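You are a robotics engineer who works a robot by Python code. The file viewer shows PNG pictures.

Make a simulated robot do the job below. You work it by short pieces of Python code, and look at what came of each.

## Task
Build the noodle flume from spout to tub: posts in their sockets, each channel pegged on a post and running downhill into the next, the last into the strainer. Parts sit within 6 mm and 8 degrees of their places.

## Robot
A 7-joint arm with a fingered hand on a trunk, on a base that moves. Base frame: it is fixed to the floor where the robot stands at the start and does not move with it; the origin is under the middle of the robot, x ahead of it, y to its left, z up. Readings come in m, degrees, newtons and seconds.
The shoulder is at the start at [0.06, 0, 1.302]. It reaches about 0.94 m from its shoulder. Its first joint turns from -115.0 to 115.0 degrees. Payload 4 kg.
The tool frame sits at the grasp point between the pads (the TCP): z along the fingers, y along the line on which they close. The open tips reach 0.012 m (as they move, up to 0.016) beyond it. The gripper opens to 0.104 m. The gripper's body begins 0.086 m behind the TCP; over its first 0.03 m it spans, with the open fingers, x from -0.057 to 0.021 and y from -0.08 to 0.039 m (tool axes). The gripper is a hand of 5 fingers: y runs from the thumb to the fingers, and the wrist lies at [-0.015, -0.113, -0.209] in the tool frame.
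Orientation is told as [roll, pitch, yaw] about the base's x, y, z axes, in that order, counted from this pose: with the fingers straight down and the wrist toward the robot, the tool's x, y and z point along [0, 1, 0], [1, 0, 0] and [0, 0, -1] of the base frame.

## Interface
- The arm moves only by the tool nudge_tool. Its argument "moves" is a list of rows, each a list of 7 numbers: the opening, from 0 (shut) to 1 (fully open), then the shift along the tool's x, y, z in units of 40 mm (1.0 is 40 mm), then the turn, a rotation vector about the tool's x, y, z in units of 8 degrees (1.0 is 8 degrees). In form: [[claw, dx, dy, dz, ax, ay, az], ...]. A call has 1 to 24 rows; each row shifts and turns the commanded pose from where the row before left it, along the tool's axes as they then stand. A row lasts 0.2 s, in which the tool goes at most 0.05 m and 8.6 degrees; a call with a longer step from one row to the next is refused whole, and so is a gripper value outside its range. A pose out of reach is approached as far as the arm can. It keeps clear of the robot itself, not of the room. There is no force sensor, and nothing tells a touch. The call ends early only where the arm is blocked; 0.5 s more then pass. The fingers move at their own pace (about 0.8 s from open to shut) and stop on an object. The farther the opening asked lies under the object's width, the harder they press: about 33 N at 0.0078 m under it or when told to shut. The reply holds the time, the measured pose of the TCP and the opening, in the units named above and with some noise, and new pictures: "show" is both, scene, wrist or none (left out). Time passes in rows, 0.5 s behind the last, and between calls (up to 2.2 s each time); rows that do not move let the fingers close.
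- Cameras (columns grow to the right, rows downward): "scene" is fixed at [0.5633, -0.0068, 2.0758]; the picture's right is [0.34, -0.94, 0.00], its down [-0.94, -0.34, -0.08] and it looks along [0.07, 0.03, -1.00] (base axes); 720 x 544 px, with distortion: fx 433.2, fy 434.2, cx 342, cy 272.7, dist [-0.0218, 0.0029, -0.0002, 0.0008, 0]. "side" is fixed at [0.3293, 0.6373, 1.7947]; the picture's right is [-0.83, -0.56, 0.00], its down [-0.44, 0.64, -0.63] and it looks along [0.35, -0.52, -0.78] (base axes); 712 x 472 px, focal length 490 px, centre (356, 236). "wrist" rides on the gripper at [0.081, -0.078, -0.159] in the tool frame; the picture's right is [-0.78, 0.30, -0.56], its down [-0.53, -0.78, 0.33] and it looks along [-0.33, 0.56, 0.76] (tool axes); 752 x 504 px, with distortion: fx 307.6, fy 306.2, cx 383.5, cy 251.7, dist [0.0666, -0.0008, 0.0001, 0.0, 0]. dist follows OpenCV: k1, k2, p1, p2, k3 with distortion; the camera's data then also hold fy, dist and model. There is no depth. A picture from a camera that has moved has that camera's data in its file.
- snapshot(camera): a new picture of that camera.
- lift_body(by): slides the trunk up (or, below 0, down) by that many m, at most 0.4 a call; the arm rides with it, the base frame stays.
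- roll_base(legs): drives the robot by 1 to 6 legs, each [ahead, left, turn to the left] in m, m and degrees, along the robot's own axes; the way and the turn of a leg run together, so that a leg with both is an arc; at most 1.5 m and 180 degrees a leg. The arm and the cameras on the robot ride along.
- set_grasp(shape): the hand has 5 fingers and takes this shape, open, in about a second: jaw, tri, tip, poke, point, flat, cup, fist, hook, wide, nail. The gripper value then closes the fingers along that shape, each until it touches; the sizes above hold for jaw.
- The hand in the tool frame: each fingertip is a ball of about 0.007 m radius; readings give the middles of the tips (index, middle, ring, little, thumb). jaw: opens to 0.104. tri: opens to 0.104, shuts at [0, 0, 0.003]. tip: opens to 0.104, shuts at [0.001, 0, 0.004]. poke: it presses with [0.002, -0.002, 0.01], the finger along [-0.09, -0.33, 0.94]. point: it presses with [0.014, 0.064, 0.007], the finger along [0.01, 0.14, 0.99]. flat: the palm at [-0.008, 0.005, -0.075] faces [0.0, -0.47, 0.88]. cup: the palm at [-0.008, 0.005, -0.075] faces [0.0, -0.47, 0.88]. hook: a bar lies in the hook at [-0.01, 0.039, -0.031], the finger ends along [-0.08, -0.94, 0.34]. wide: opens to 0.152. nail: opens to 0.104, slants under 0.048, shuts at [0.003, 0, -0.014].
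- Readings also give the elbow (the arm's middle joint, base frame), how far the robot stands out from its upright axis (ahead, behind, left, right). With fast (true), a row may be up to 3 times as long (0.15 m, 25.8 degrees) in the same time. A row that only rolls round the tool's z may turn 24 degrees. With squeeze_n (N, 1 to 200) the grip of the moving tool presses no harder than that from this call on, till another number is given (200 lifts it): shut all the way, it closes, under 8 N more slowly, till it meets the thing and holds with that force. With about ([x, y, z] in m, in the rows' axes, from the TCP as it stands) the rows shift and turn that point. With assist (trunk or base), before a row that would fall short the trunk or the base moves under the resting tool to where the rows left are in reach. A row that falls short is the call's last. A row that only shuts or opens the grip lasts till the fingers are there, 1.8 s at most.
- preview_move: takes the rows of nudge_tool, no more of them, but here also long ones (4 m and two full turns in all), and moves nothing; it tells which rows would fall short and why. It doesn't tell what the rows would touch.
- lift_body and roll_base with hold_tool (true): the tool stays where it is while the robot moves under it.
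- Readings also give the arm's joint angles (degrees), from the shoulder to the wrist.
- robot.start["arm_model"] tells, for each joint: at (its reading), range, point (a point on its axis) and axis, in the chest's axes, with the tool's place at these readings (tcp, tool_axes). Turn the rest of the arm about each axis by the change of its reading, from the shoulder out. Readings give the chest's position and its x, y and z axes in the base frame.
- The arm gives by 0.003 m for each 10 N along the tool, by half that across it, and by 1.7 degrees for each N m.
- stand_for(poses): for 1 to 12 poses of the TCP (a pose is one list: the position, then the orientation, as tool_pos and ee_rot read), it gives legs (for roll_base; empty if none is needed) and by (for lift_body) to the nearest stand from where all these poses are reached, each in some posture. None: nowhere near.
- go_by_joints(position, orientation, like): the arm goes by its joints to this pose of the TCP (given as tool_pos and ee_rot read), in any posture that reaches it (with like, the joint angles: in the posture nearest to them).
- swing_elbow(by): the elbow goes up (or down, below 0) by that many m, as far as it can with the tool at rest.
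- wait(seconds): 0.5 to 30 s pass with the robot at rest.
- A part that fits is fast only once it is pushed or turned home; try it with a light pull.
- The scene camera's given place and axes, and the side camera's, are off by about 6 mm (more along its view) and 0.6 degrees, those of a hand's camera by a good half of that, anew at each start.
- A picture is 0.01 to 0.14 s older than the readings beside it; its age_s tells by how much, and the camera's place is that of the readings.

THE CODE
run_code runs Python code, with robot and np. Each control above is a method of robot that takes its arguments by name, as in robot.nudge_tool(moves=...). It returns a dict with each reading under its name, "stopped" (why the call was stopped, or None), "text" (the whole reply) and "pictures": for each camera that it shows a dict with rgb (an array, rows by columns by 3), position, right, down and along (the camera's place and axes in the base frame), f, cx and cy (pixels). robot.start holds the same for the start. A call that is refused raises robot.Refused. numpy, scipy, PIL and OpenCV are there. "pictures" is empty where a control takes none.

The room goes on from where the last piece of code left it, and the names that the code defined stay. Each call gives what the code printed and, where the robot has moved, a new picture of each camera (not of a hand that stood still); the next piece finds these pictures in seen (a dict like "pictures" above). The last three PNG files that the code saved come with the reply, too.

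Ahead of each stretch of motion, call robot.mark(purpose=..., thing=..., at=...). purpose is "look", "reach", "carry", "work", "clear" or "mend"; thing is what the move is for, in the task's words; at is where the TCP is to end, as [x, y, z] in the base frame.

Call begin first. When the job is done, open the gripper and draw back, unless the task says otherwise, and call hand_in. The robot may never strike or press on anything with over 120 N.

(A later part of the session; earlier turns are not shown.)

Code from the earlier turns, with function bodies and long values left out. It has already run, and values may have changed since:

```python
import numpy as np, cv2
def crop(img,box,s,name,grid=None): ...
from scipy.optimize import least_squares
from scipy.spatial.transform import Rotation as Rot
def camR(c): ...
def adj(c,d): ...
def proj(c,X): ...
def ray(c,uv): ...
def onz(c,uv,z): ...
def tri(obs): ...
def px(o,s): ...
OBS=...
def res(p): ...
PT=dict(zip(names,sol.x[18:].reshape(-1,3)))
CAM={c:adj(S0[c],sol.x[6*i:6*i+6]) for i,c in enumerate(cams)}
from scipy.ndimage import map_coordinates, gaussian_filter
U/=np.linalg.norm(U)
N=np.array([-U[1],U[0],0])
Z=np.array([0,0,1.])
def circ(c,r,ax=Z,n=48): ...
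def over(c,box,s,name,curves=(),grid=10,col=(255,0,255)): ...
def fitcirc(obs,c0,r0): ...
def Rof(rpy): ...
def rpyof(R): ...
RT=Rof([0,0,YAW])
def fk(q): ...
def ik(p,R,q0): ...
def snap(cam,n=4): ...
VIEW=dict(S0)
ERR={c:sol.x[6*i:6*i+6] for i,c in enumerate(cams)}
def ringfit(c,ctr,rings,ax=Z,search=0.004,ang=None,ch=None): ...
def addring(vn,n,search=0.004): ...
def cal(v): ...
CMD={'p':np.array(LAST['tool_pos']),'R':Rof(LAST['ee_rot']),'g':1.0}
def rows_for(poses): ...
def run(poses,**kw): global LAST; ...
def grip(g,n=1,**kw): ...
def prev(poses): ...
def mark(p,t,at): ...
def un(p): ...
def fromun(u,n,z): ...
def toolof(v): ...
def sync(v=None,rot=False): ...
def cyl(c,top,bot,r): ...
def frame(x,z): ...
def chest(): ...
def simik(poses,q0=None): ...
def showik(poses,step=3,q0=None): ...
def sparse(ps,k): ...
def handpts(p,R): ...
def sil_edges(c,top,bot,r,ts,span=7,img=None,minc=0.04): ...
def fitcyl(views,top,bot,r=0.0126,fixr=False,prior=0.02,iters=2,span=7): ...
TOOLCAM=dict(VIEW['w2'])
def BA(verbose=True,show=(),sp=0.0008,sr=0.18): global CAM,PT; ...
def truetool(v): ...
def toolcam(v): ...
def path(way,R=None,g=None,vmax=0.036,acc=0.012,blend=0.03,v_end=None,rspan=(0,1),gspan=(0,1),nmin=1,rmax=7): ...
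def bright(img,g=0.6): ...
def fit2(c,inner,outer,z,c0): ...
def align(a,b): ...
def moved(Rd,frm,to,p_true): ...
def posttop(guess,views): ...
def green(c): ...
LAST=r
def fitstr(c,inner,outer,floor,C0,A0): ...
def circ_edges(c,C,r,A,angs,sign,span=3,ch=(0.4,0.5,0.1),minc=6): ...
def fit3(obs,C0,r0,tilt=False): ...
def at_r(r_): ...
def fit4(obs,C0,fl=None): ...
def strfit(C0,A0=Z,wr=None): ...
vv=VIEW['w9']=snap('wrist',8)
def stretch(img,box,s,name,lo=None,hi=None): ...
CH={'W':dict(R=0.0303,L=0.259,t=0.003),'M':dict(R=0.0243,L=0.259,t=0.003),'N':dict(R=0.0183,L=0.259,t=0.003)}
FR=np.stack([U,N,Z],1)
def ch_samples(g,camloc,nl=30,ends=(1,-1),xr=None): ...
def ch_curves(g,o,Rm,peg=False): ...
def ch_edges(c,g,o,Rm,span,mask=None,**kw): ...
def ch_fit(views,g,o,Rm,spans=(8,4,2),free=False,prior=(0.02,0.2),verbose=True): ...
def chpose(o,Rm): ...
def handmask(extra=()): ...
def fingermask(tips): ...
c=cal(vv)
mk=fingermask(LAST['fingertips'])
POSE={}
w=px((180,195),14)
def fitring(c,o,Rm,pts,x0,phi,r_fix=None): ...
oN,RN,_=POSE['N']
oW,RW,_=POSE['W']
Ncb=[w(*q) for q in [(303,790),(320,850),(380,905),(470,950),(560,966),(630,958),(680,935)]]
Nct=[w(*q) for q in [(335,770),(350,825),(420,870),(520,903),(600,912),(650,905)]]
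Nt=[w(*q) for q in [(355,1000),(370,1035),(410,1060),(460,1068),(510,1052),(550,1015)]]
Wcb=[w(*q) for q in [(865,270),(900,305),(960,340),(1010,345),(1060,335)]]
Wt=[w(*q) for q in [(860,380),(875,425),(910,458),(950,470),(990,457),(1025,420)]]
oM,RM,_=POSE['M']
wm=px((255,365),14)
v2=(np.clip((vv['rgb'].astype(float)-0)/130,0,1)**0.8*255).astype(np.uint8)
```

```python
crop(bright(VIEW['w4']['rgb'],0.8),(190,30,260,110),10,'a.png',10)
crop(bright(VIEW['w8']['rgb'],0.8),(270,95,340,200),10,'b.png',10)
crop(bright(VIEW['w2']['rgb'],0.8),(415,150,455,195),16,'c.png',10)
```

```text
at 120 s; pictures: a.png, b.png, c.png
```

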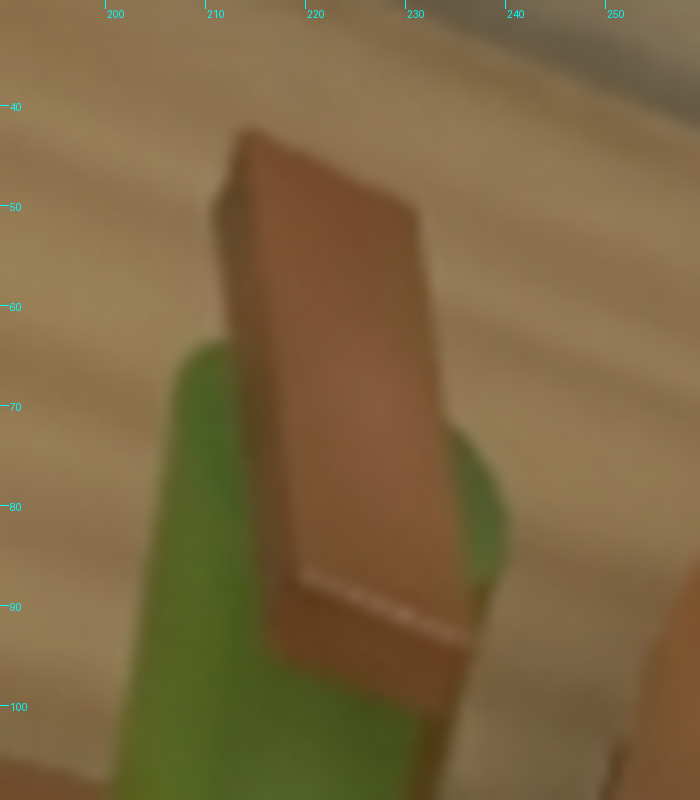

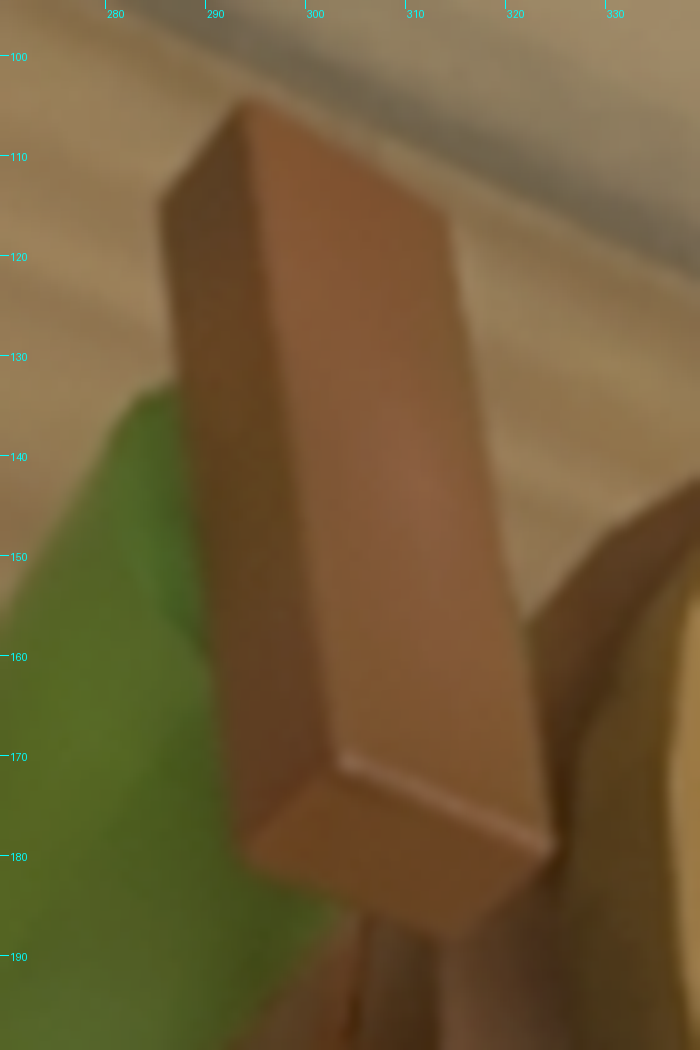

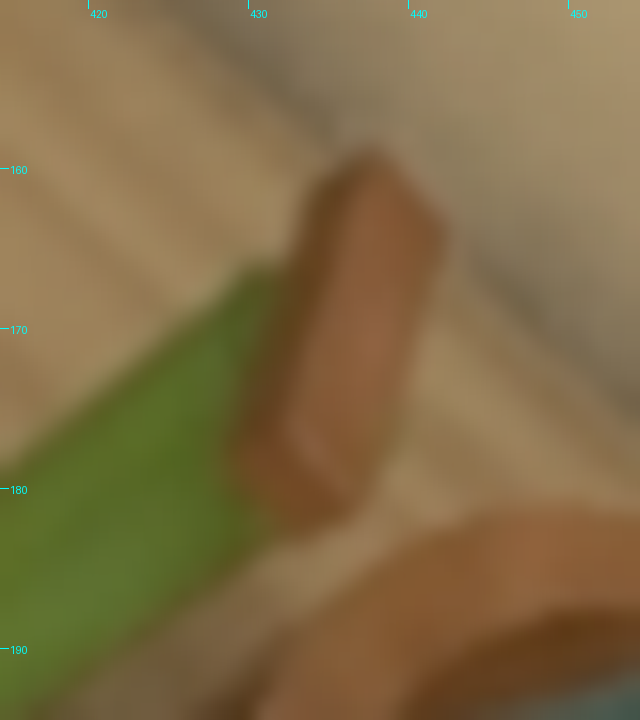

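```python
a=px((190,30),10); b=px((270,95),10); d=px((415,150),16)
for nm_,(x,y,z) in {'far left':((242,124),(243,95),(366,143)),'far right':((417,205),(446,212),(451,228)),'near left':((294,572),(338,760),(285,420)),'near right':((477,645),(557,851),(364,503))}.items():
    print(nm_,un(tri([(cal(VIEW['w4']),a(*x)),(cal(VIEW['w8']),b(*y)),(cal(VIEW['w2']),d(*z))])))
for k in CH:
    R_=CH[k]['R']; CH[k].update(collar=np.array([-0.0537,0,-R_-0.005]),tip=np.array([-0.0519,0,-R_-0.0195]),ax=np.array([-np.sin(np.radians(7)),0,np.cos(np.radians(7))]))
sc=snap('scene',6); sv=snap('side',6)
for n in ['qS','qM','qT']: PT[n]=posttop(PT[n],[cal(sv),cal(sc)]); print(n,un(PT[n]))
for n in ['s1','s2','s3']: print(n,un(PT[n]))
```

```text
far left [0.5401 0.9501 0.9194]
far right [0.5513 0.9499 0.9186]
near left [0.5396 0.9099 0.9211]
near right [0.5509 0.9104 0.9192]
side [0.4339 0.9304 0.9248] 1.63
scene [0.4375 0.933  0.9248] 11.03
qS [0.4371 0.9349 0.9195]
side [0.2194 0.9317 0.9564] 11.97
scene [0.2192 0.9316 0.9564] 10.99
qM [0.2193 0.9315 0.9567]
side [0.0024 0.9309 0.9885] 12.63
scene [0.0026 0.9306 0.9885] 11.3
qT [0.0025 0.9307 0.9885]
s1 [0.0015 0.9319 0.8428]
s2 [0.2196 0.9319 0.8427]
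s3 [0.4374 0.9322 0.8427]
at 120 s; pictures: none, as the robot has not moved
```

```python
PT['qS']=fromun(0.4374,0.933,0.9252)
oW,RW,_=POSE['W']; XG=-0.025
g=oW+XG*U-[0,0,0.0015]
mark('reach','wide channel',g)
ps=path([g+[0,0,0.075],g+[0,0,0.028]],RT,0.76,blend=0.04,rspan=(0,0.8)); prev(ps); run(ps)
vv=snap('wrist',4); c=cal(vv); p,R=toolof(vv); mk=fingermask(LAST['fingertips'])
o,Rm,_=ch_fit([(c,dict(mask=mk))],CH['W'],oW,RW,spans=(5,3,1.5),prior=(0.003,0.005)); print(chpose(o,Rm)); print('tool',un(p),un(CMD['p']),rpyof(R))
over(c,(60,80,560,460),2,'a.png',ch_curves(CH['W'],o,Rm),grid=20)
```

```text
every row is in reach
fingertips at the last pose, as now bent (base frame): [[0.92, 0.37, 0.882], [0.914, 0.354, 0.882], [0.857, 0.352, 0.942], [0.852, 0.342, 0.948], [0.822, 0.387, 0.883]]
t 122.4 rows 9 un [0.0329 0.7441 0.887 ] err mm [ 0.5 -2.2  1.6] rot [-0.1, -0.1, -14.8] cmd [  0.    0.  -14.9] w 0.0787 q [-7.3, 81.5, 42.3, 89.5, 54.1, -53.0, -58.8]
[50] med 0.19 sd mm [0.2 0.2 0.3] deg [0.25 0.15 0.07] R,L 0.031 0.2605
centre [0.0576 0.7461 0.8599] yaw 0.09 slope -0.23 roll -4.56
tool [0.0309 0.745  0.886 ] [0.0324 0.7464 0.8854] [ -0.2496  -0.0054 -14.7258]
at 122 s; pictures: scene, wrist, side, a.png
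```

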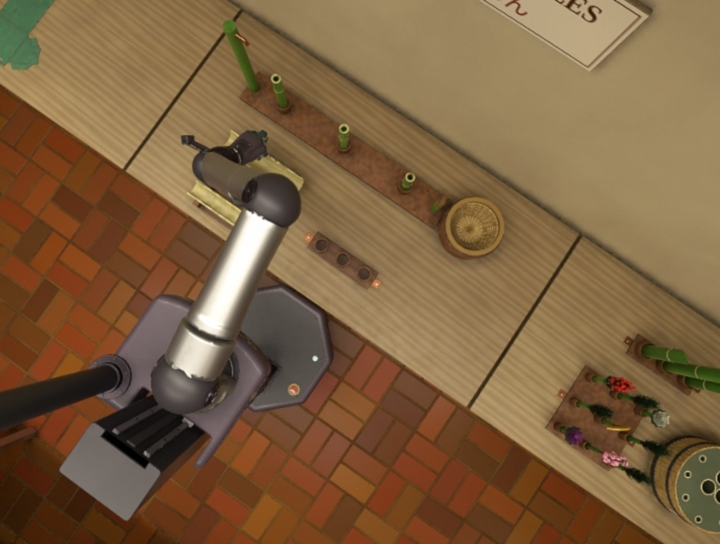

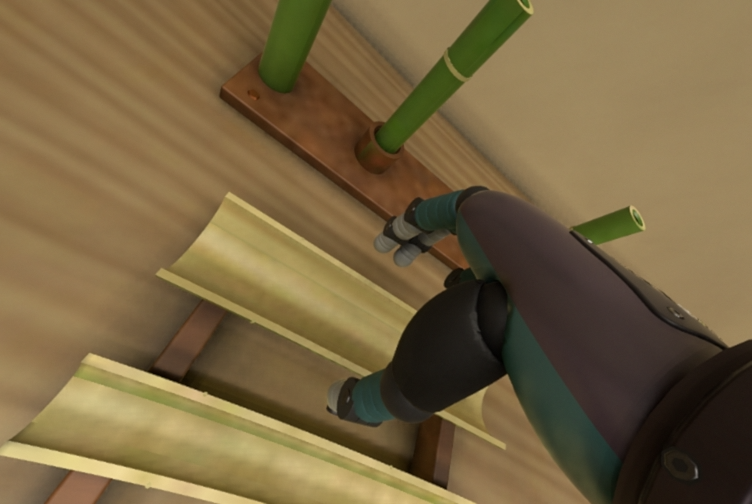

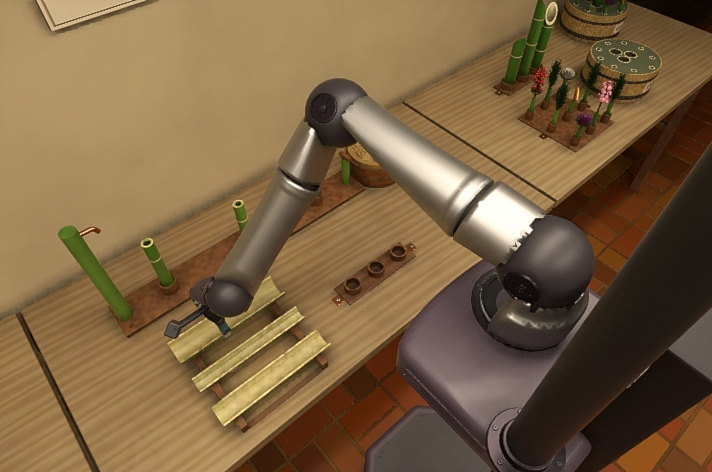

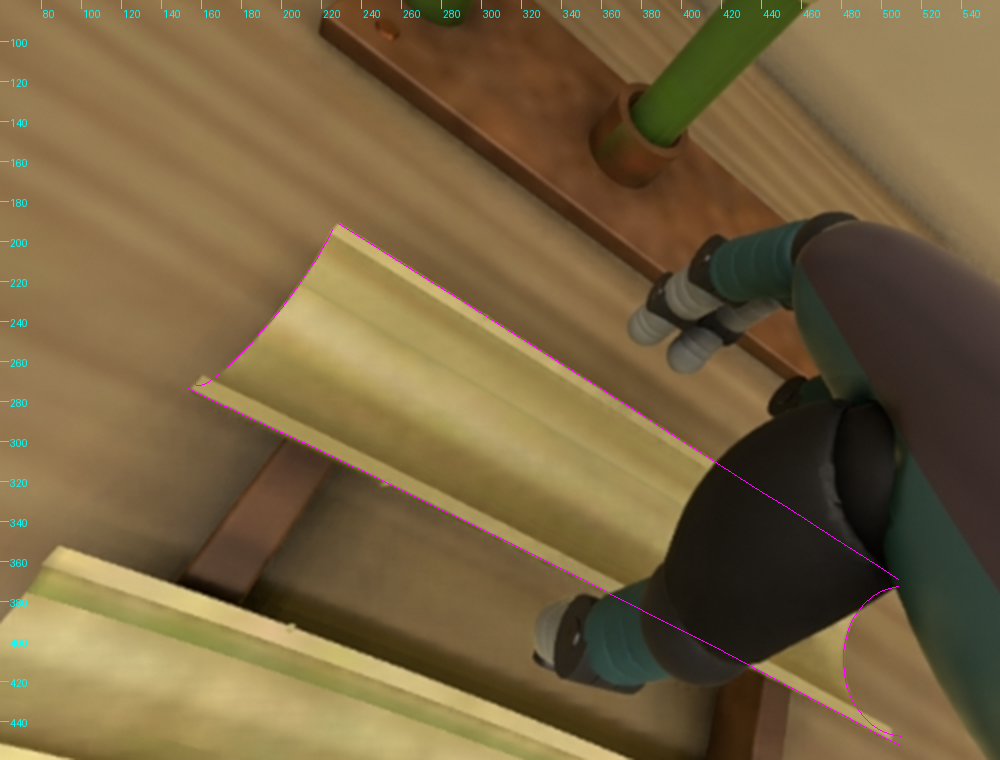

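```python
VIEW['w10']=vv; vv['key']='w10'; MK10=mk
crop(vv['rgb'],(145,180,265,300),10,'a.png',10)
mk9=fingermask([[0.009,0.049,0.004],[-0.009,0.049,0.004],0,0,[0,-0.049,0.003]])
def calib(t_):
    items=[]
    for k in 'WNM':
        o,Rm,g=POSE[k]; g=dict(g,t=t_)
        for vn,kw in (('w9',dict(mask=mk9)),('w10',dict(mask=MK10)),('scene',{}),('side',{})):
            c=cal(VIEW[vn]); e=ch_edges(c,g,o,FR,3 if vn[0]=='w' else 1.2,**kw)
            if len(e)>3: items.append((k,vn,c,[np.array(z) for z in zip(*e)],g))
    def f(x):
        out=[]
        for k,vn,c,(q,t,ow,e,nn),g in items:
            i='WNM'.index(k); o=POSE[k][0]+FR@x[3*i:3*i+3]; Rk=CH[k]['R']+x[9]
            q=q.copy(); rim=ow[:,1]!=0; q[rim,1]=ow[rim,1]*Rk; r0=np.linalg.norm(q[~rim,1:],axis=1)
            rr=np.where(r0>g['R']-0.001,Rk,Rk-t_-x[11]); q[~rim,1:]*=(rr/r0)[:,None]; q[~rim,0]=ow[~rim,0]*(0.13+x[10]/2)
            if vn=='w9': c=adj(c,x[15:21])
            if vn=='w10': c=adj(c,x[21:27])
            b=x[12+{'w':0,'c':1,'i':2}[vn[0] if vn[0]=='w' else vn[1]]]*1000
            out.append((np.sum((proj(c,o+q@FR.T)-e)*nn,1)+b)/0.3)
        pr=np.tile([.0008]*3+[.003]*3,2)
        return np.concatenate(out+[x[15:27]/pr])
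    s=least_squares(f,np.zeros(27),loss='cauchy',x_scale=0.001); x=s.x
    print([(k,vn,len(e[0])) for k,vn,_,e,_ in items]); print('cost',s.cost,'dR',x[9],'L',0.26+x[10],'t',t_+x[11],'bias px',x[12:15]*1000); print(x[15:].reshape(2,6)*1000)
    for i,k in enumerate('WNM'): print(k,un(POSE[k][0]+FR@x[3*i:3*i+3]))
    return x
xc=calib(0.0035)
```

```text
[('W', 'w9', 59), ('W', 'w10', 50), ('W', 'scene', 74), ('W', 'side', 73), ('N', 'w9', 69), ('N', 'w10', 36), ('N', 'scene', 72), ('N', 'side', 73), ('M', 'w9', 53), ('M', 'scene', 74), ('M', 'side', 74)]
cost 66.72724718130712 dR -0.0010542705540392114 L 0.2584637062852248 t 0.004422086412021609 bias px [0.2842 0.3422 0.2538]
[[-0.5123 -0.7279  0.229  -0.1208  0.9662  3.0229]
 [ 0.4907  0.5815 -0.8049  3.1723  2.4336  3.9198]]
W [0.0574 0.7461 0.8597]
N [0.0575 0.6612 0.8476]
M [0.0576 0.576  0.8536]
at 122 s; pictures: a.png
```

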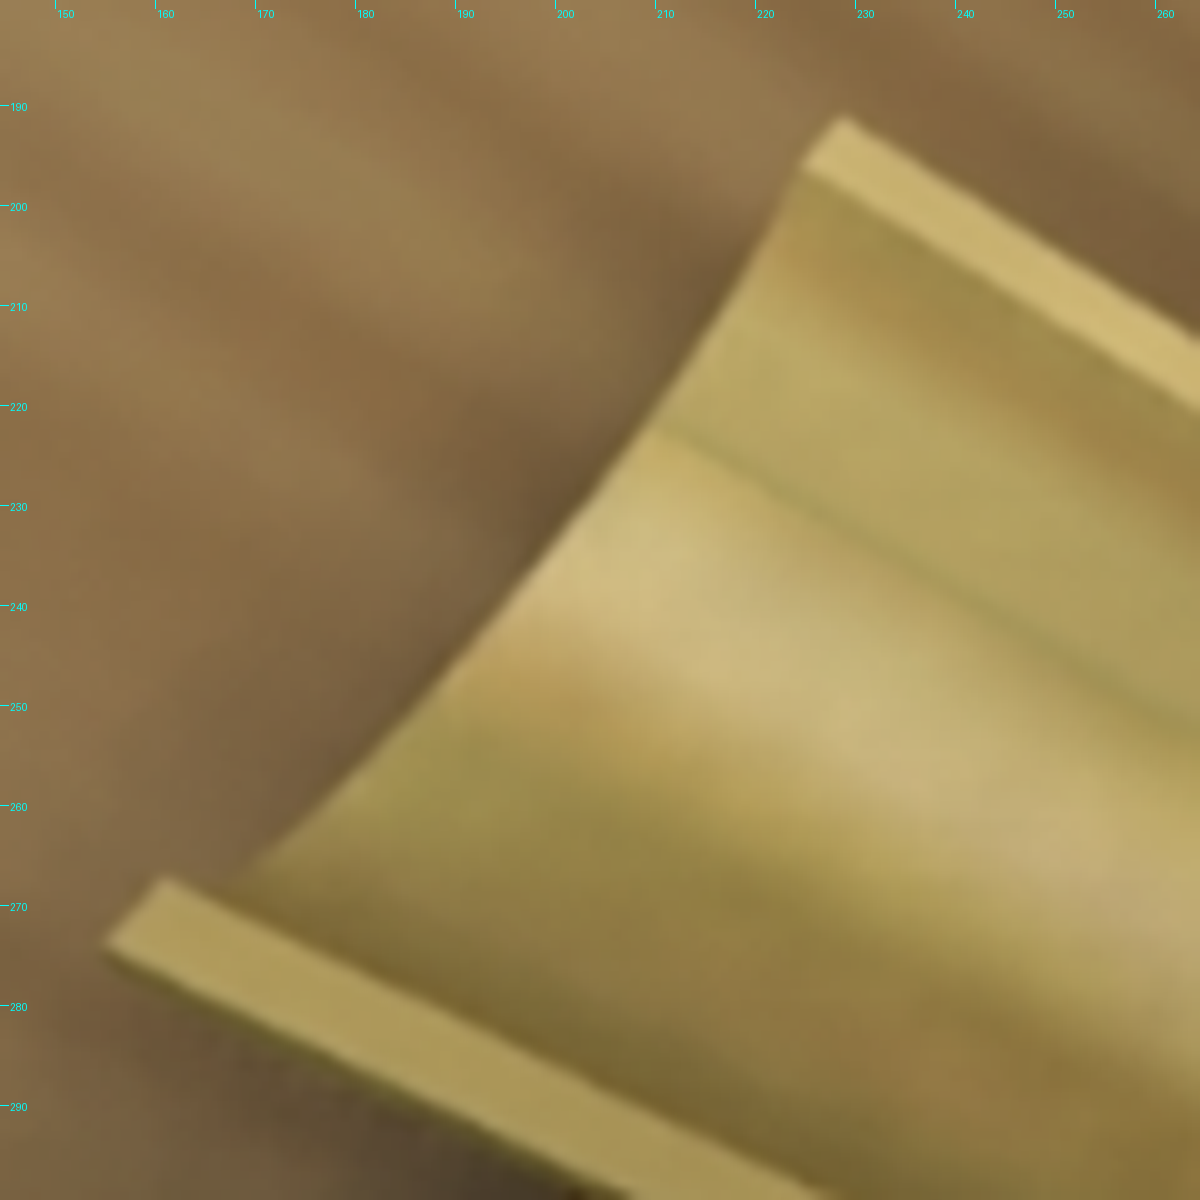

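```python
for i,k in enumerate('WNM'):
    CH[k].update(R=dict(W=0.030,M=0.024,N=0.018)[k],L=0.2585,t=0.0042); POSE[k]=(POSE[k][0]+FR@xc[3*i:3*i+3],FR,CH[k])
_che=ch_edges
def ch_edges(c,g,o,Rm,span,mask=None,**kw):
    b={'wrist':0.28,'scene':0.34,'side':0.25}[c['name']]
    return [(q,t,ow,e-nn*b,nn) for q,t,ow,e,nn in _che(c,g,o,Rm,span,mask,**kw)]
c9=adj(cal(VIEW['w9']),xc[15:21]); phi=np.radians(7)
oN,oW,oM=POSE['N'][0],POSE['W'][0],POSE['M'][0]
print(' N collar bottom',fitring(c9,oN,FR,Ncb,[-0.05,-0.028,0.011],phi),'top',fitring(c9,oN,FR,Nct,[-0.05,-0.025,0.011],phi),'tip',fitring(c9,oN,FR,Nt,[-0.05,-0.04,0.006],phi))
print(' W tip',fitring(c9,oW,FR,Wt,[-0.05,-0.05,0.006],phi))
c=cal(vv); o,Rm,_=ch_fit([(c,dict(mask=MK10))],CH['W'],oW,FR,spans=(5,3,1.5)); print(chpose(o,Rm))
c10=adj(c,xc[21:27]); t_=adj(TOOLCAM,ERR['wrist']); R=camR(c10)@camR(t_).T; p=c10['position']-R@t_['position']; print('tool',un(p),rpyof(R))
CMD['p']=p.copy()
g=oW+XG*U-[0,0,0.0015]
mark('reach','wide channel',g)
run(path([g+[0,0,0.015],g],g=0.73,acc=0.006,gspan=(0,0.5)))
r=grip(0.0,squeeze_n=12)
vv=snap('wrist',4); tc=toolcam(vv); mk=fingermask(r['fingertips']); p,R=toolof(vv)
def show_in_tool(o,Rm):
    e=Rot.from_matrix(np.diag([-1,1,-1.]).T@Rm).as_euler('ZYX',degrees=True); print('in tool: centre',o,'yaw %.2f droop %.2f roll %.2f'%tuple(e))
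oT,RTt,_=ch_fit([(tc,dict(mask=mk))],CH['W'],R.T@(oW-p),R.T@FR,spans=(6,3,1.5)); show_in_tool(oT,RTt)
over(tc,(100,100,560,460),3,'a.png',ch_curves(CH['W'],oT,RTt),grid=20)
```

```text
N collar bottom (array([-0.0539, -0.0239,  0.0112]), np.float64(0.13)) top (array([-0.0547, -0.0206,  0.0105]), np.float64(0.24)) tip (array([-0.0518, -0.038 ,  0.0054]), np.float64(0.33))
 W tip (array([-0.0521, -0.0492,  0.0066]), np.float64(0.67))
[51] med 0.11 sd mm [0.3 0.3 0.7] deg [0.84 0.36 0.12] R,L 0.03 0.2585
centre [0.0572 0.7458 0.8595] yaw 0.18 slope 0.11 roll -1.28
tool [0.0313 0.7449 0.8869] [ -0.1797  -0.297  -14.84  ]
t 123.6 rows 4 un [0.0328 0.7464 0.8581] err mm [ 0.4  0.3 -0.1] rot [0.0, -0.1, -14.9] cmd [  0.    0.  -14.9] w 0.0749 q [-8.4, 85.1, 40.6, 86.3, 51.6, -51.9, -57.2]
t 125.3 rows 1 un [0.0327 0.7464 0.8577] err mm [ 0.3  0.3 -0.5] rot [0.0, -0.1, -14.8] cmd [  0.    0.  -14.9] w 0.0551 q [-8.4, 85.2, 40.5, 86.3, 51.5, -51.9, -57.1]
[[0.0083, 0.0346, 0.0037], [-0.0094, 0.0351, 0.0046], [-0.0243, -0.007, -0.0619], [-0.0357, -0.0063, -0.0681], [0.0009, -0.0356, 0.0028]]
[40] med 0.06 sd mm [0.4 0.4 0.8] deg [1.04 0.38 0.13] R,L 0.03 0.2585
in tool: centre [-0.0262 -0.0007 -0.0032] yaw -0.39 droop 0.56 roll -1.12
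at 125 s; pictures: scene, wrist, side, a.png
```

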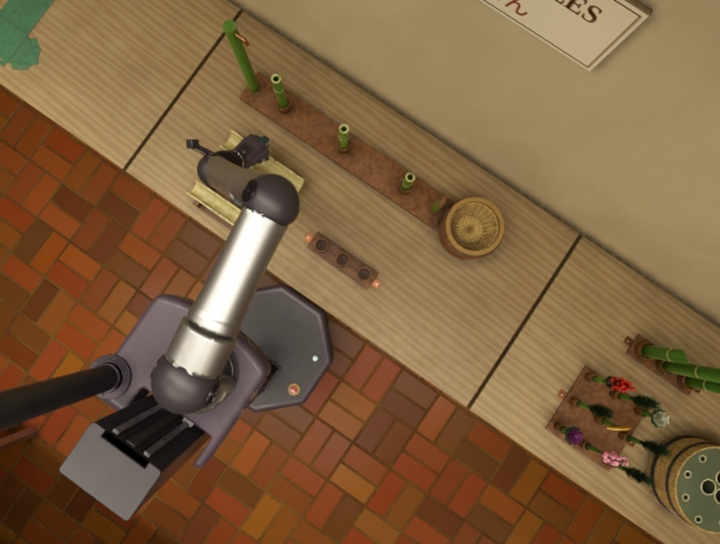

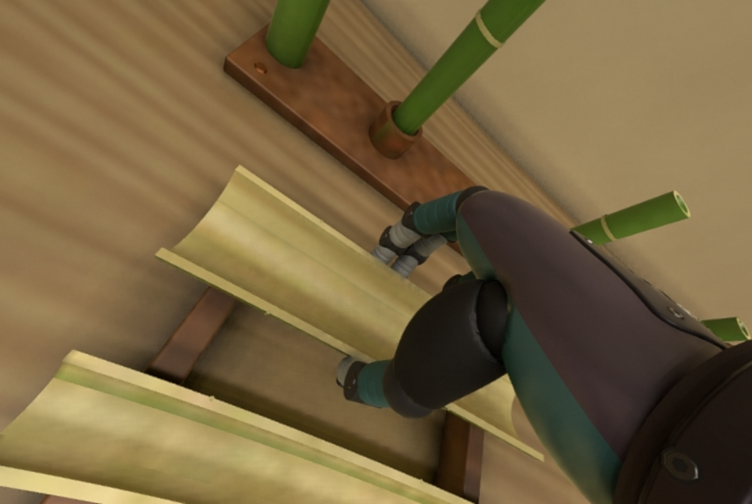

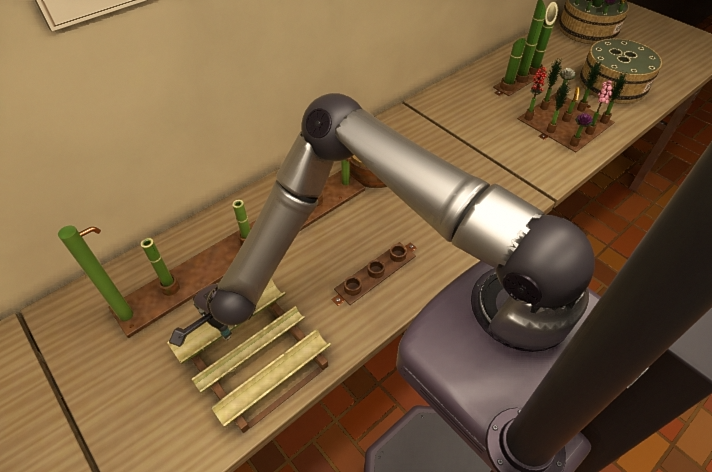

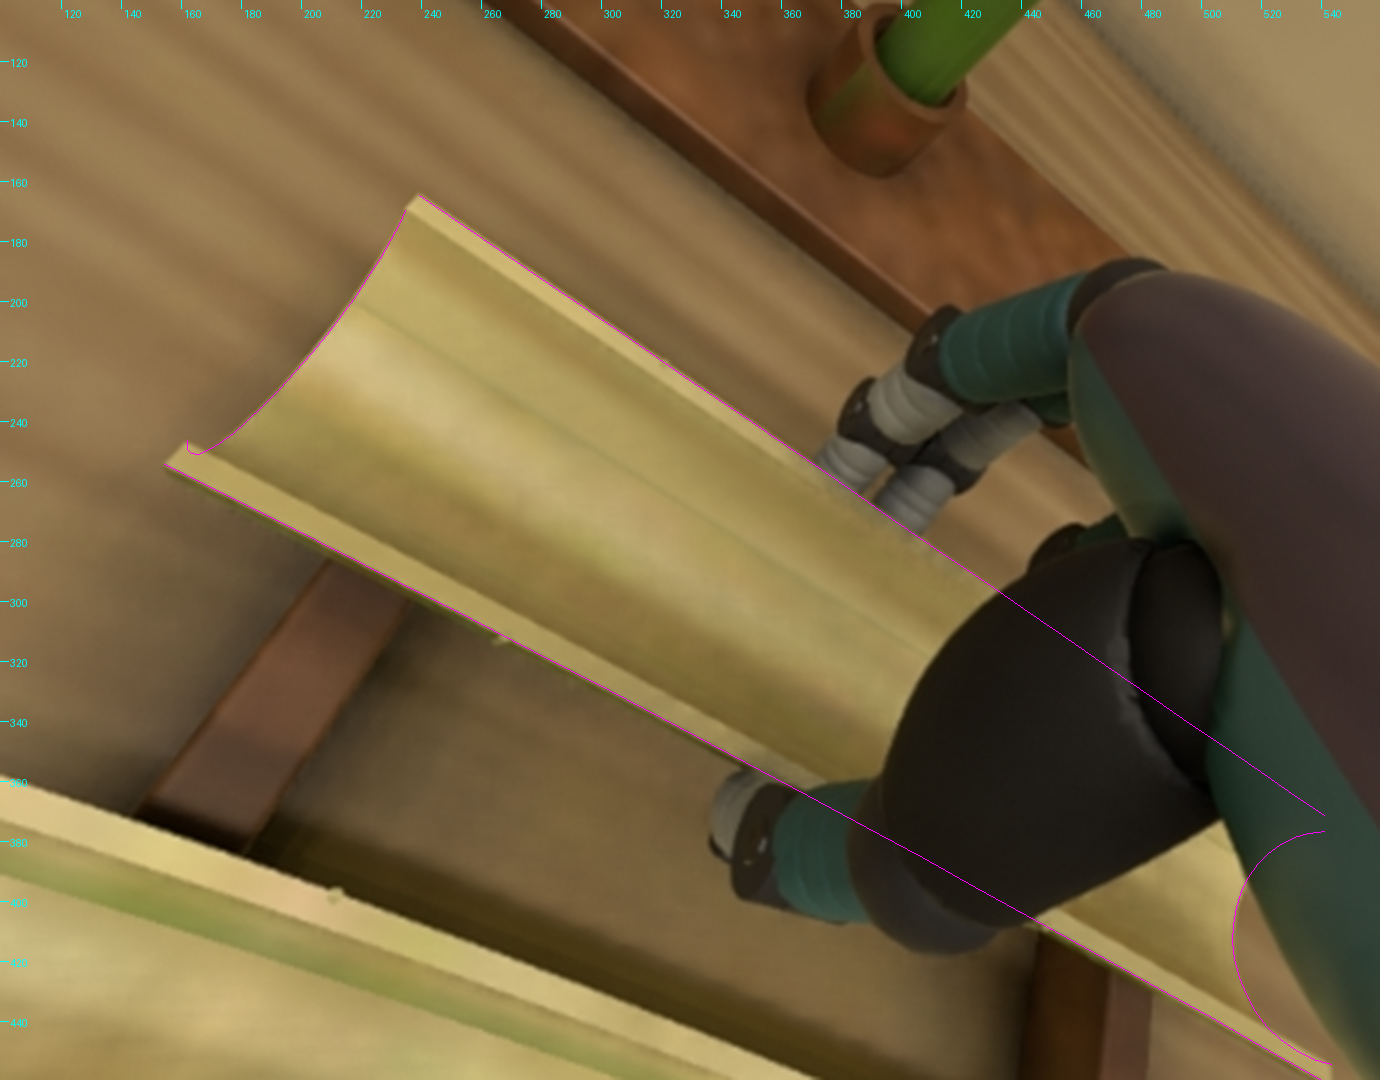

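```python
for k in CH:
    R_=CH[k]['R']; CH[k].update(collar=np.array([-0.0538,0,-R_-0.006]),tip=np.array([-0.052,0,-R_-0.0202]))
def handmask(extra=()):
    m=np.zeros((504,752),np.uint8)
    cv2.fillPoly(m,[np.array([(450,200),(465,180),(500,185),(580,225),(752,330),(752,504),(580,504),(536,440),(504,381),(420,424),(380,410),(383,365),(398,318),(440,280),(440,262)])],1)
    return m.astype(bool)
mk=fingermask(LAST['fingertips'])
o0,R0_,_=ch_fit([(tc,dict(mask=mk,nl=45))],CH['W'],oT,RTt,spans=(3,1.5)); show_in_tool(o0,R0_)
print('expected'); show_in_tool(R.T@(oW-p),R.T@FR)
mark('carry','wide channel',PT['qS']+0.028*U+[0,0,0.032])
r=run(path([CMD['p']+[0,0,0.045]],acc=0.006)); print(r['fingertips'])
vv=snap('wrist',4); tc=toolcam(vv); mk=fingermask(r['fingertips'])
oT,RTt,_=ch_fit([(tc,dict(mask=mk,nl=45))],CH['W'],o0,R0_,spans=(12,6,3,1.5)); show_in_tool(oT,RTt)
over(tc,(100,100,560,480),3,'a.png',ch_curves(CH['W'],oT,RTt),grid=20)
```

```text
[56] med 0.09 sd mm [0.4 0.4 0.7] deg [0.98 0.37 0.13] R,L 0.03 0.2585
in tool: centre [-0.0263 -0.0008 -0.0033] yaw -0.38 droop 0.60 roll -1.25
expected
in tool: centre [-0.0262  0.0006 -0.0025] yaw -0.05 droop 0.22 roll -0.07
t 126.9 rows 5 un [0.0325 0.7443 0.9034] err mm [ 0.2 -1.7  0.2] rot [0.0, -0.1, -14.8] cmd [  0.    0.  -14.9] w 0.055 q [-6.4, 79.1, 43.2, 91.3, 55.7, -53.3, -59.8]
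[[0.0083, 0.0346, 0.0037], [-0.0094, 0.0351, 0.0046], [-0.0246, -0.0048, -0.0653], [-0.0368, -0.0049, -0.0695], [0.0009, -0.0356, 0.0028]]
[57] med 0.08 sd mm [0.3 0.4 0.7] deg [0.86 0.33 0.12] R,L 0.03 0.2585
in tool: centre [-0.0264 -0.0009 -0.0023] yaw -0.41 droop 2.96 roll -1.52
at 127 s; pictures: scene, wrist, side, a.png
```

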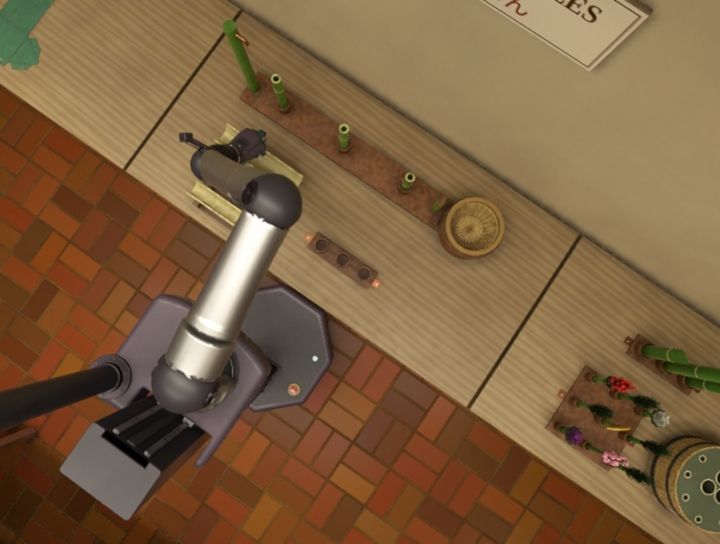

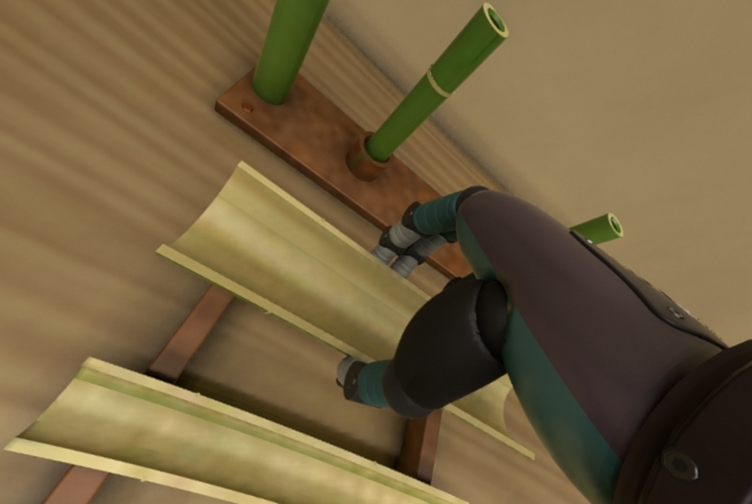

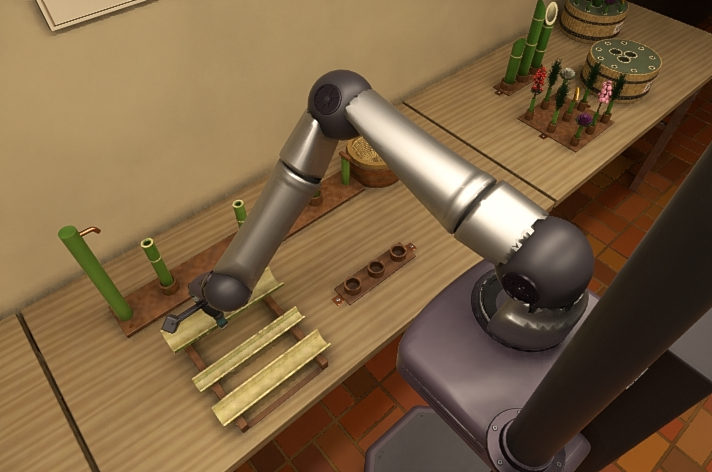

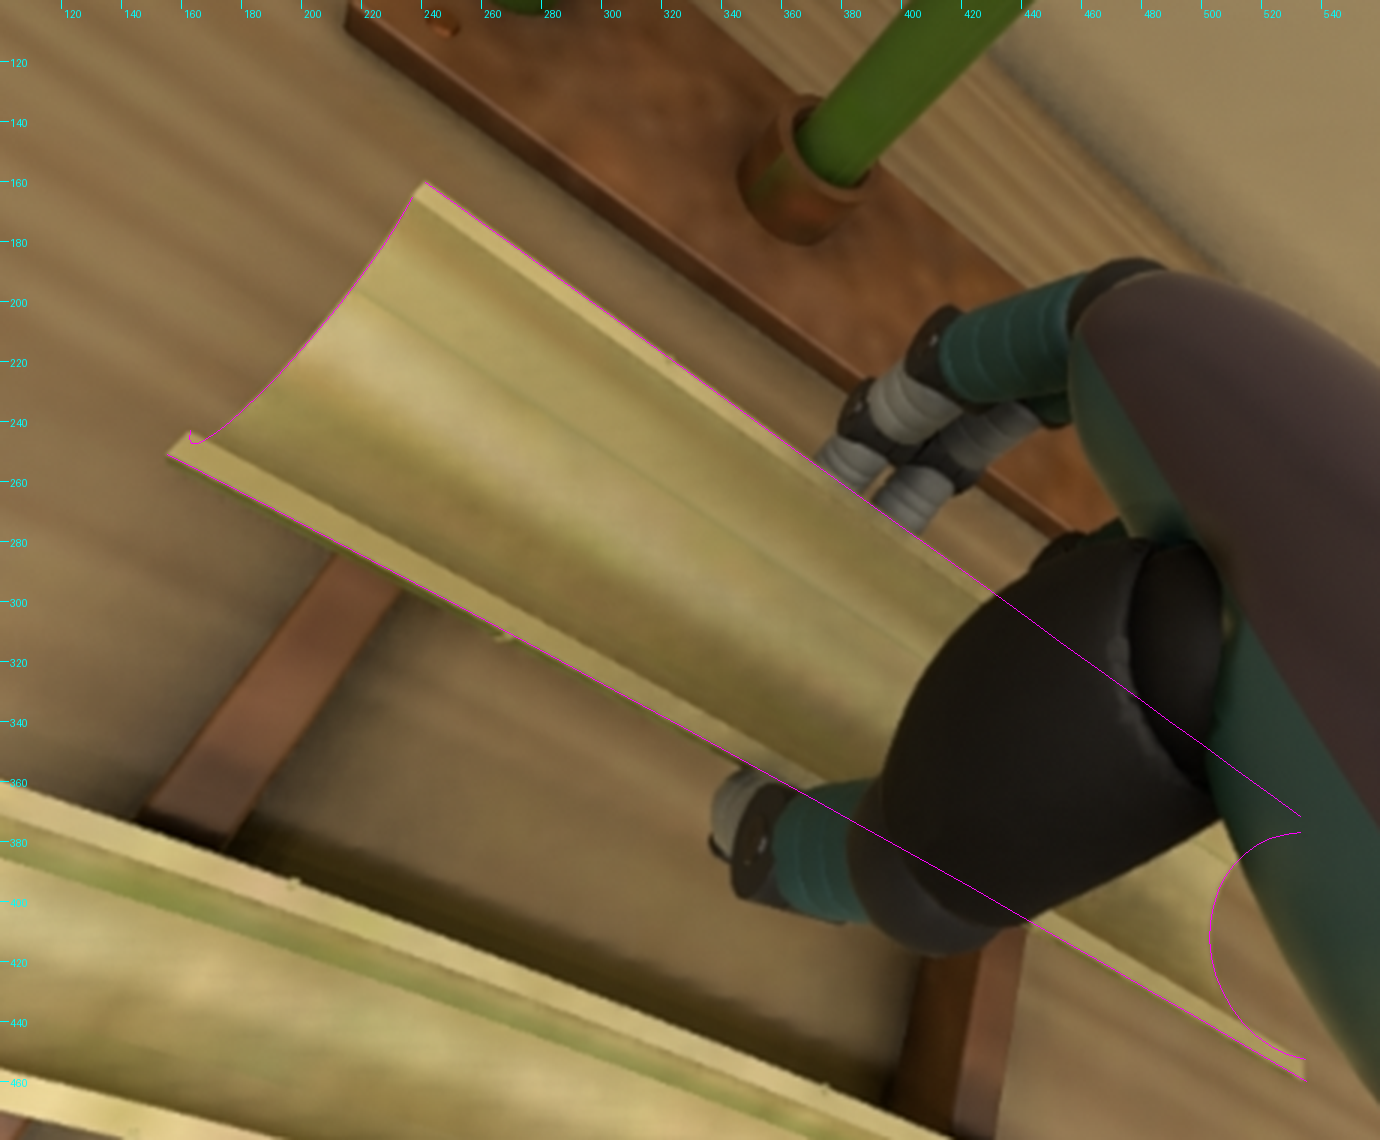

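```python
def target_tool(g,oT,RTt,post,h,slope,yaw=0,Fr=None):
    Rc=FR@Rot.from_euler('ZYX',[yaw,slope,0],degrees=True).as_matrix()
    Q=Rc@RTt.T; tipT=oT+RTt@g['tip']
    return post+[0,0,h]-Q@tipT,Q
def debias(oT,RTt,d=1.2): return oT,RTt@Rot.from_euler('x',d,degrees=True).as_matrix()
oD,RD=debias(oT,RTt)
q,Q=target_tool(CH['W'],oD,RD,PT['qS'],0.008,5.5); print(un(q),rpyof(Q)); a=un(CMD['p']); t=un(q)
ps=path([fromun(a[0]+0.01,a[1],0.95),fromun(0.42,0.80,1.005),fromun(t[0],t[1],1.008),q],Q,blend=[0.04,0.1,0.018],acc=0.007,vmax=0.034,rspan=(0.1,0.8))
print(len(ps)); prev(ps)
def ch_pts(g,o,Rm):
    xs=np.linspace(-g['L']/2,g['L']/2,27); a=np.linspace(0,np.pi,7)
    P=np.array([[x,g['R']*np.cos(t),-g['R']*np.sin(t)] for x in xs for t in a]+[g['tip']]); return o+P@Rm.T
def clear_to(P,top,r):
    d=np.linalg.norm((P-top)[:,:2],axis=1)-r; h=P[:,2]-top[2]
    return np.min(np.where(h>0,np.hypot(np.maximum(d,0),h),d))
for n,top_,r_ in (('tall',PT['qT'],.0125),('med',PT['qM'],.0125),('short',PT['qS'],.0125),('pole',PT['spoutTop'],.017),('rest',fromun(.5455,.93,.92),.02)):
    print(n,round(min(clear_to(ch_pts(CH['W'],p_+R_@oD,R_@RD),top_,r_) for p_,R_,_ in ps),4))
```

```text
[0.4675 0.9337 0.977 ] [  2.538   -0.3372 -14.5624]
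21
every row is in reach
fingertips at the last pose, as now bent (base frame): [[0.977, -0.097, 0.973], [0.973, -0.113, 0.972], [0.929, -0.122, 1.04], [0.926, -0.133, 1.045], [0.906, -0.087, 0.973]]
tall 0.1324
med 0.111
short 0.008
pole 0.1424
rest 0.0213
at 127 s; pictures: scene, wrist, side
```

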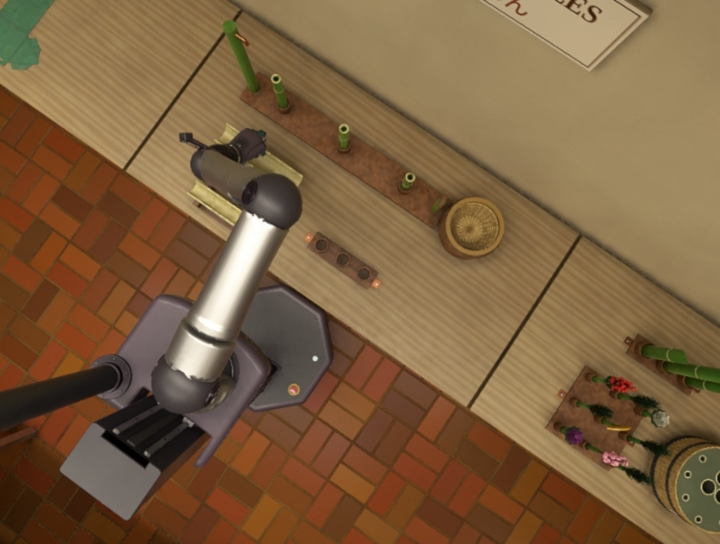

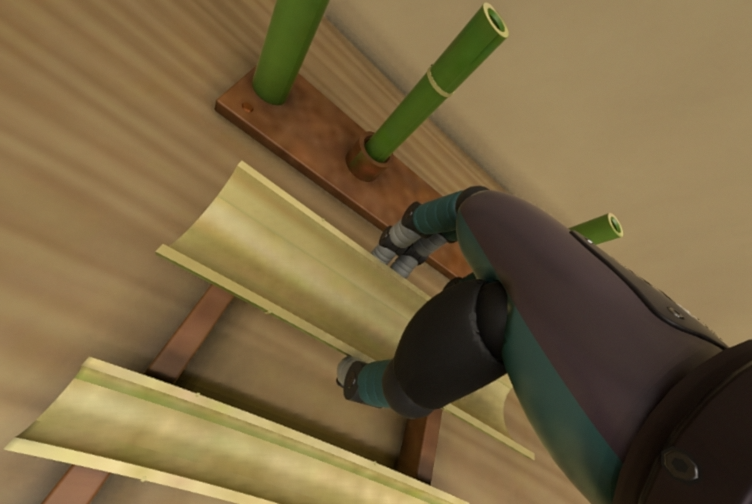

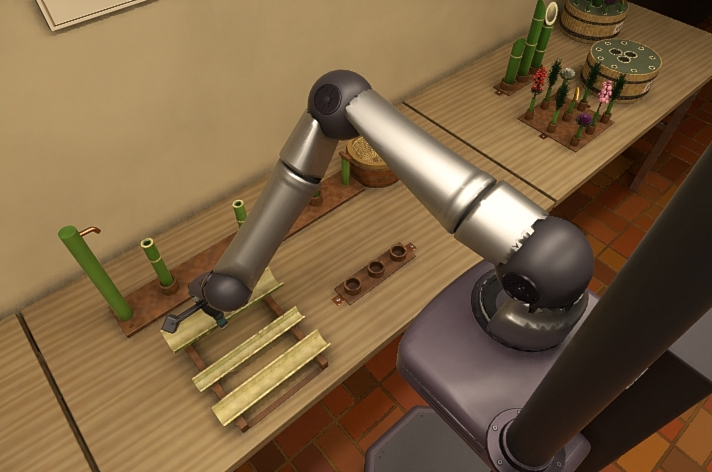

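```python
r=run(ps); print(r['fingertips'])
def measure(k,oT,RTt,post,big=True):
    global vv,sv,sc,p,R,mk
    vv=snap('wrist',5); sv=snap('side',6); sc=snap('scene',6); tc=toolcam(vv); mk=fingermask(LAST['fingertips']); p,R=toolof(vv)
    oT,RTt,_=ch_fit([(tc,dict(mask=mk,nl=45))],CH[k],oT,RTt,spans=(8,4,2,1.5) if big else (3,1.5)); show_in_tool(oT,RTt)
    oD,RD=debias(oT,RTt); o,Rm=p+R@oD,R@RD
    print('wrist:',chpose(o,Rm),'tip-post mm',((un(o+Rm@CH[k]['tip'])-un(post))*1000).round(1))
    o2,R2,_=ch_fit([(cal(sv),dict(nl=40)),(cal(sc),dict(nl=40))],CH[k],o,Rm,spans=(2.5,1.5,1))
    print('fixed:',chpose(o2,R2),'tip-post mm',((un(o2+R2@CH[k]['tip'])-un(post))*1000).round(1))
    print('tool',un(p),'reading',un(np.array(LAST['tool_pos'])),'cmd',un(CMD['p']))
    return oT,RTt,o,Rm,o2,R2
oT,RTt,o,Rm,o2,R2=measure('W',oT,RTt,PT['qS'])
pc=lambda post:[circ(post,0.0125),circ(post,0.0087)]
over(cal(vv),(200,220,420,420),6,'a.png',ch_curves(CH['W'],o,Rm,True)+pc(PT['qS'])+[circ(PT['s3'],0.021),circ(PT['s3']-[0,0,0.03],0.021)],grid=20)
over(cal(sv),(275,125,375,210),13,'b.png',ch_curves(CH['W'],o2,R2,True)+pc(PT['qS']))
over(cal(sc),(375,140,495,240),10,'c.png',ch_curves(CH['W'],o2,R2))
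```

```text
t 132.5 rows 21 un [0.4678 0.9337 0.9757] err mm [ 0.3 -0.  -1.3] rot [2.4, -0.3, -14.6] cmd [  2.5  -0.3 -14.6] w 0.0548 q [18.0, 67.3, 2.6, 69.0, 52.3, 13.1, -65.5]
[[0.0094, 0.0334, 0.004], [-0.0094, 0.0351, 0.0046], [-0.0265, -0.0042, -0.0667], [-0.0374, -0.005, -0.0708], [0.0009, -0.0356, 0.0028]]
[58] med 0.09 sd mm [0.3 0.4 0.7] deg [0.86 0.32 0.11] R,L 0.03 0.2585
in tool: centre [-0.0262 -0.0007 -0.0024] yaw -0.03 droop 2.42 roll -1.44
wrist: centre [0.4923 0.934  0.9768] yaw 0.35 slope 4.73 roll 0.32 tip-post mm [-1.1  0.9  5.9]
[78, 56] med 0.16 sd mm [0.3 0.3 0.3] deg [0.29 0.18 0.14] R,L 0.03 0.2585
fixed: centre [0.4929 0.934  0.9758] yaw 0.73 slope 5.20 roll -0.08 tip-post mm [-0.8  0.2  5.3]
tool [0.4661 0.9346 0.9756] reading [0.4678 0.9337 0.9757] cmd [0.4675 0.9337 0.977 ]
at 132 s; pictures: scene, wrist, side, a.png, b.png, c.png
```

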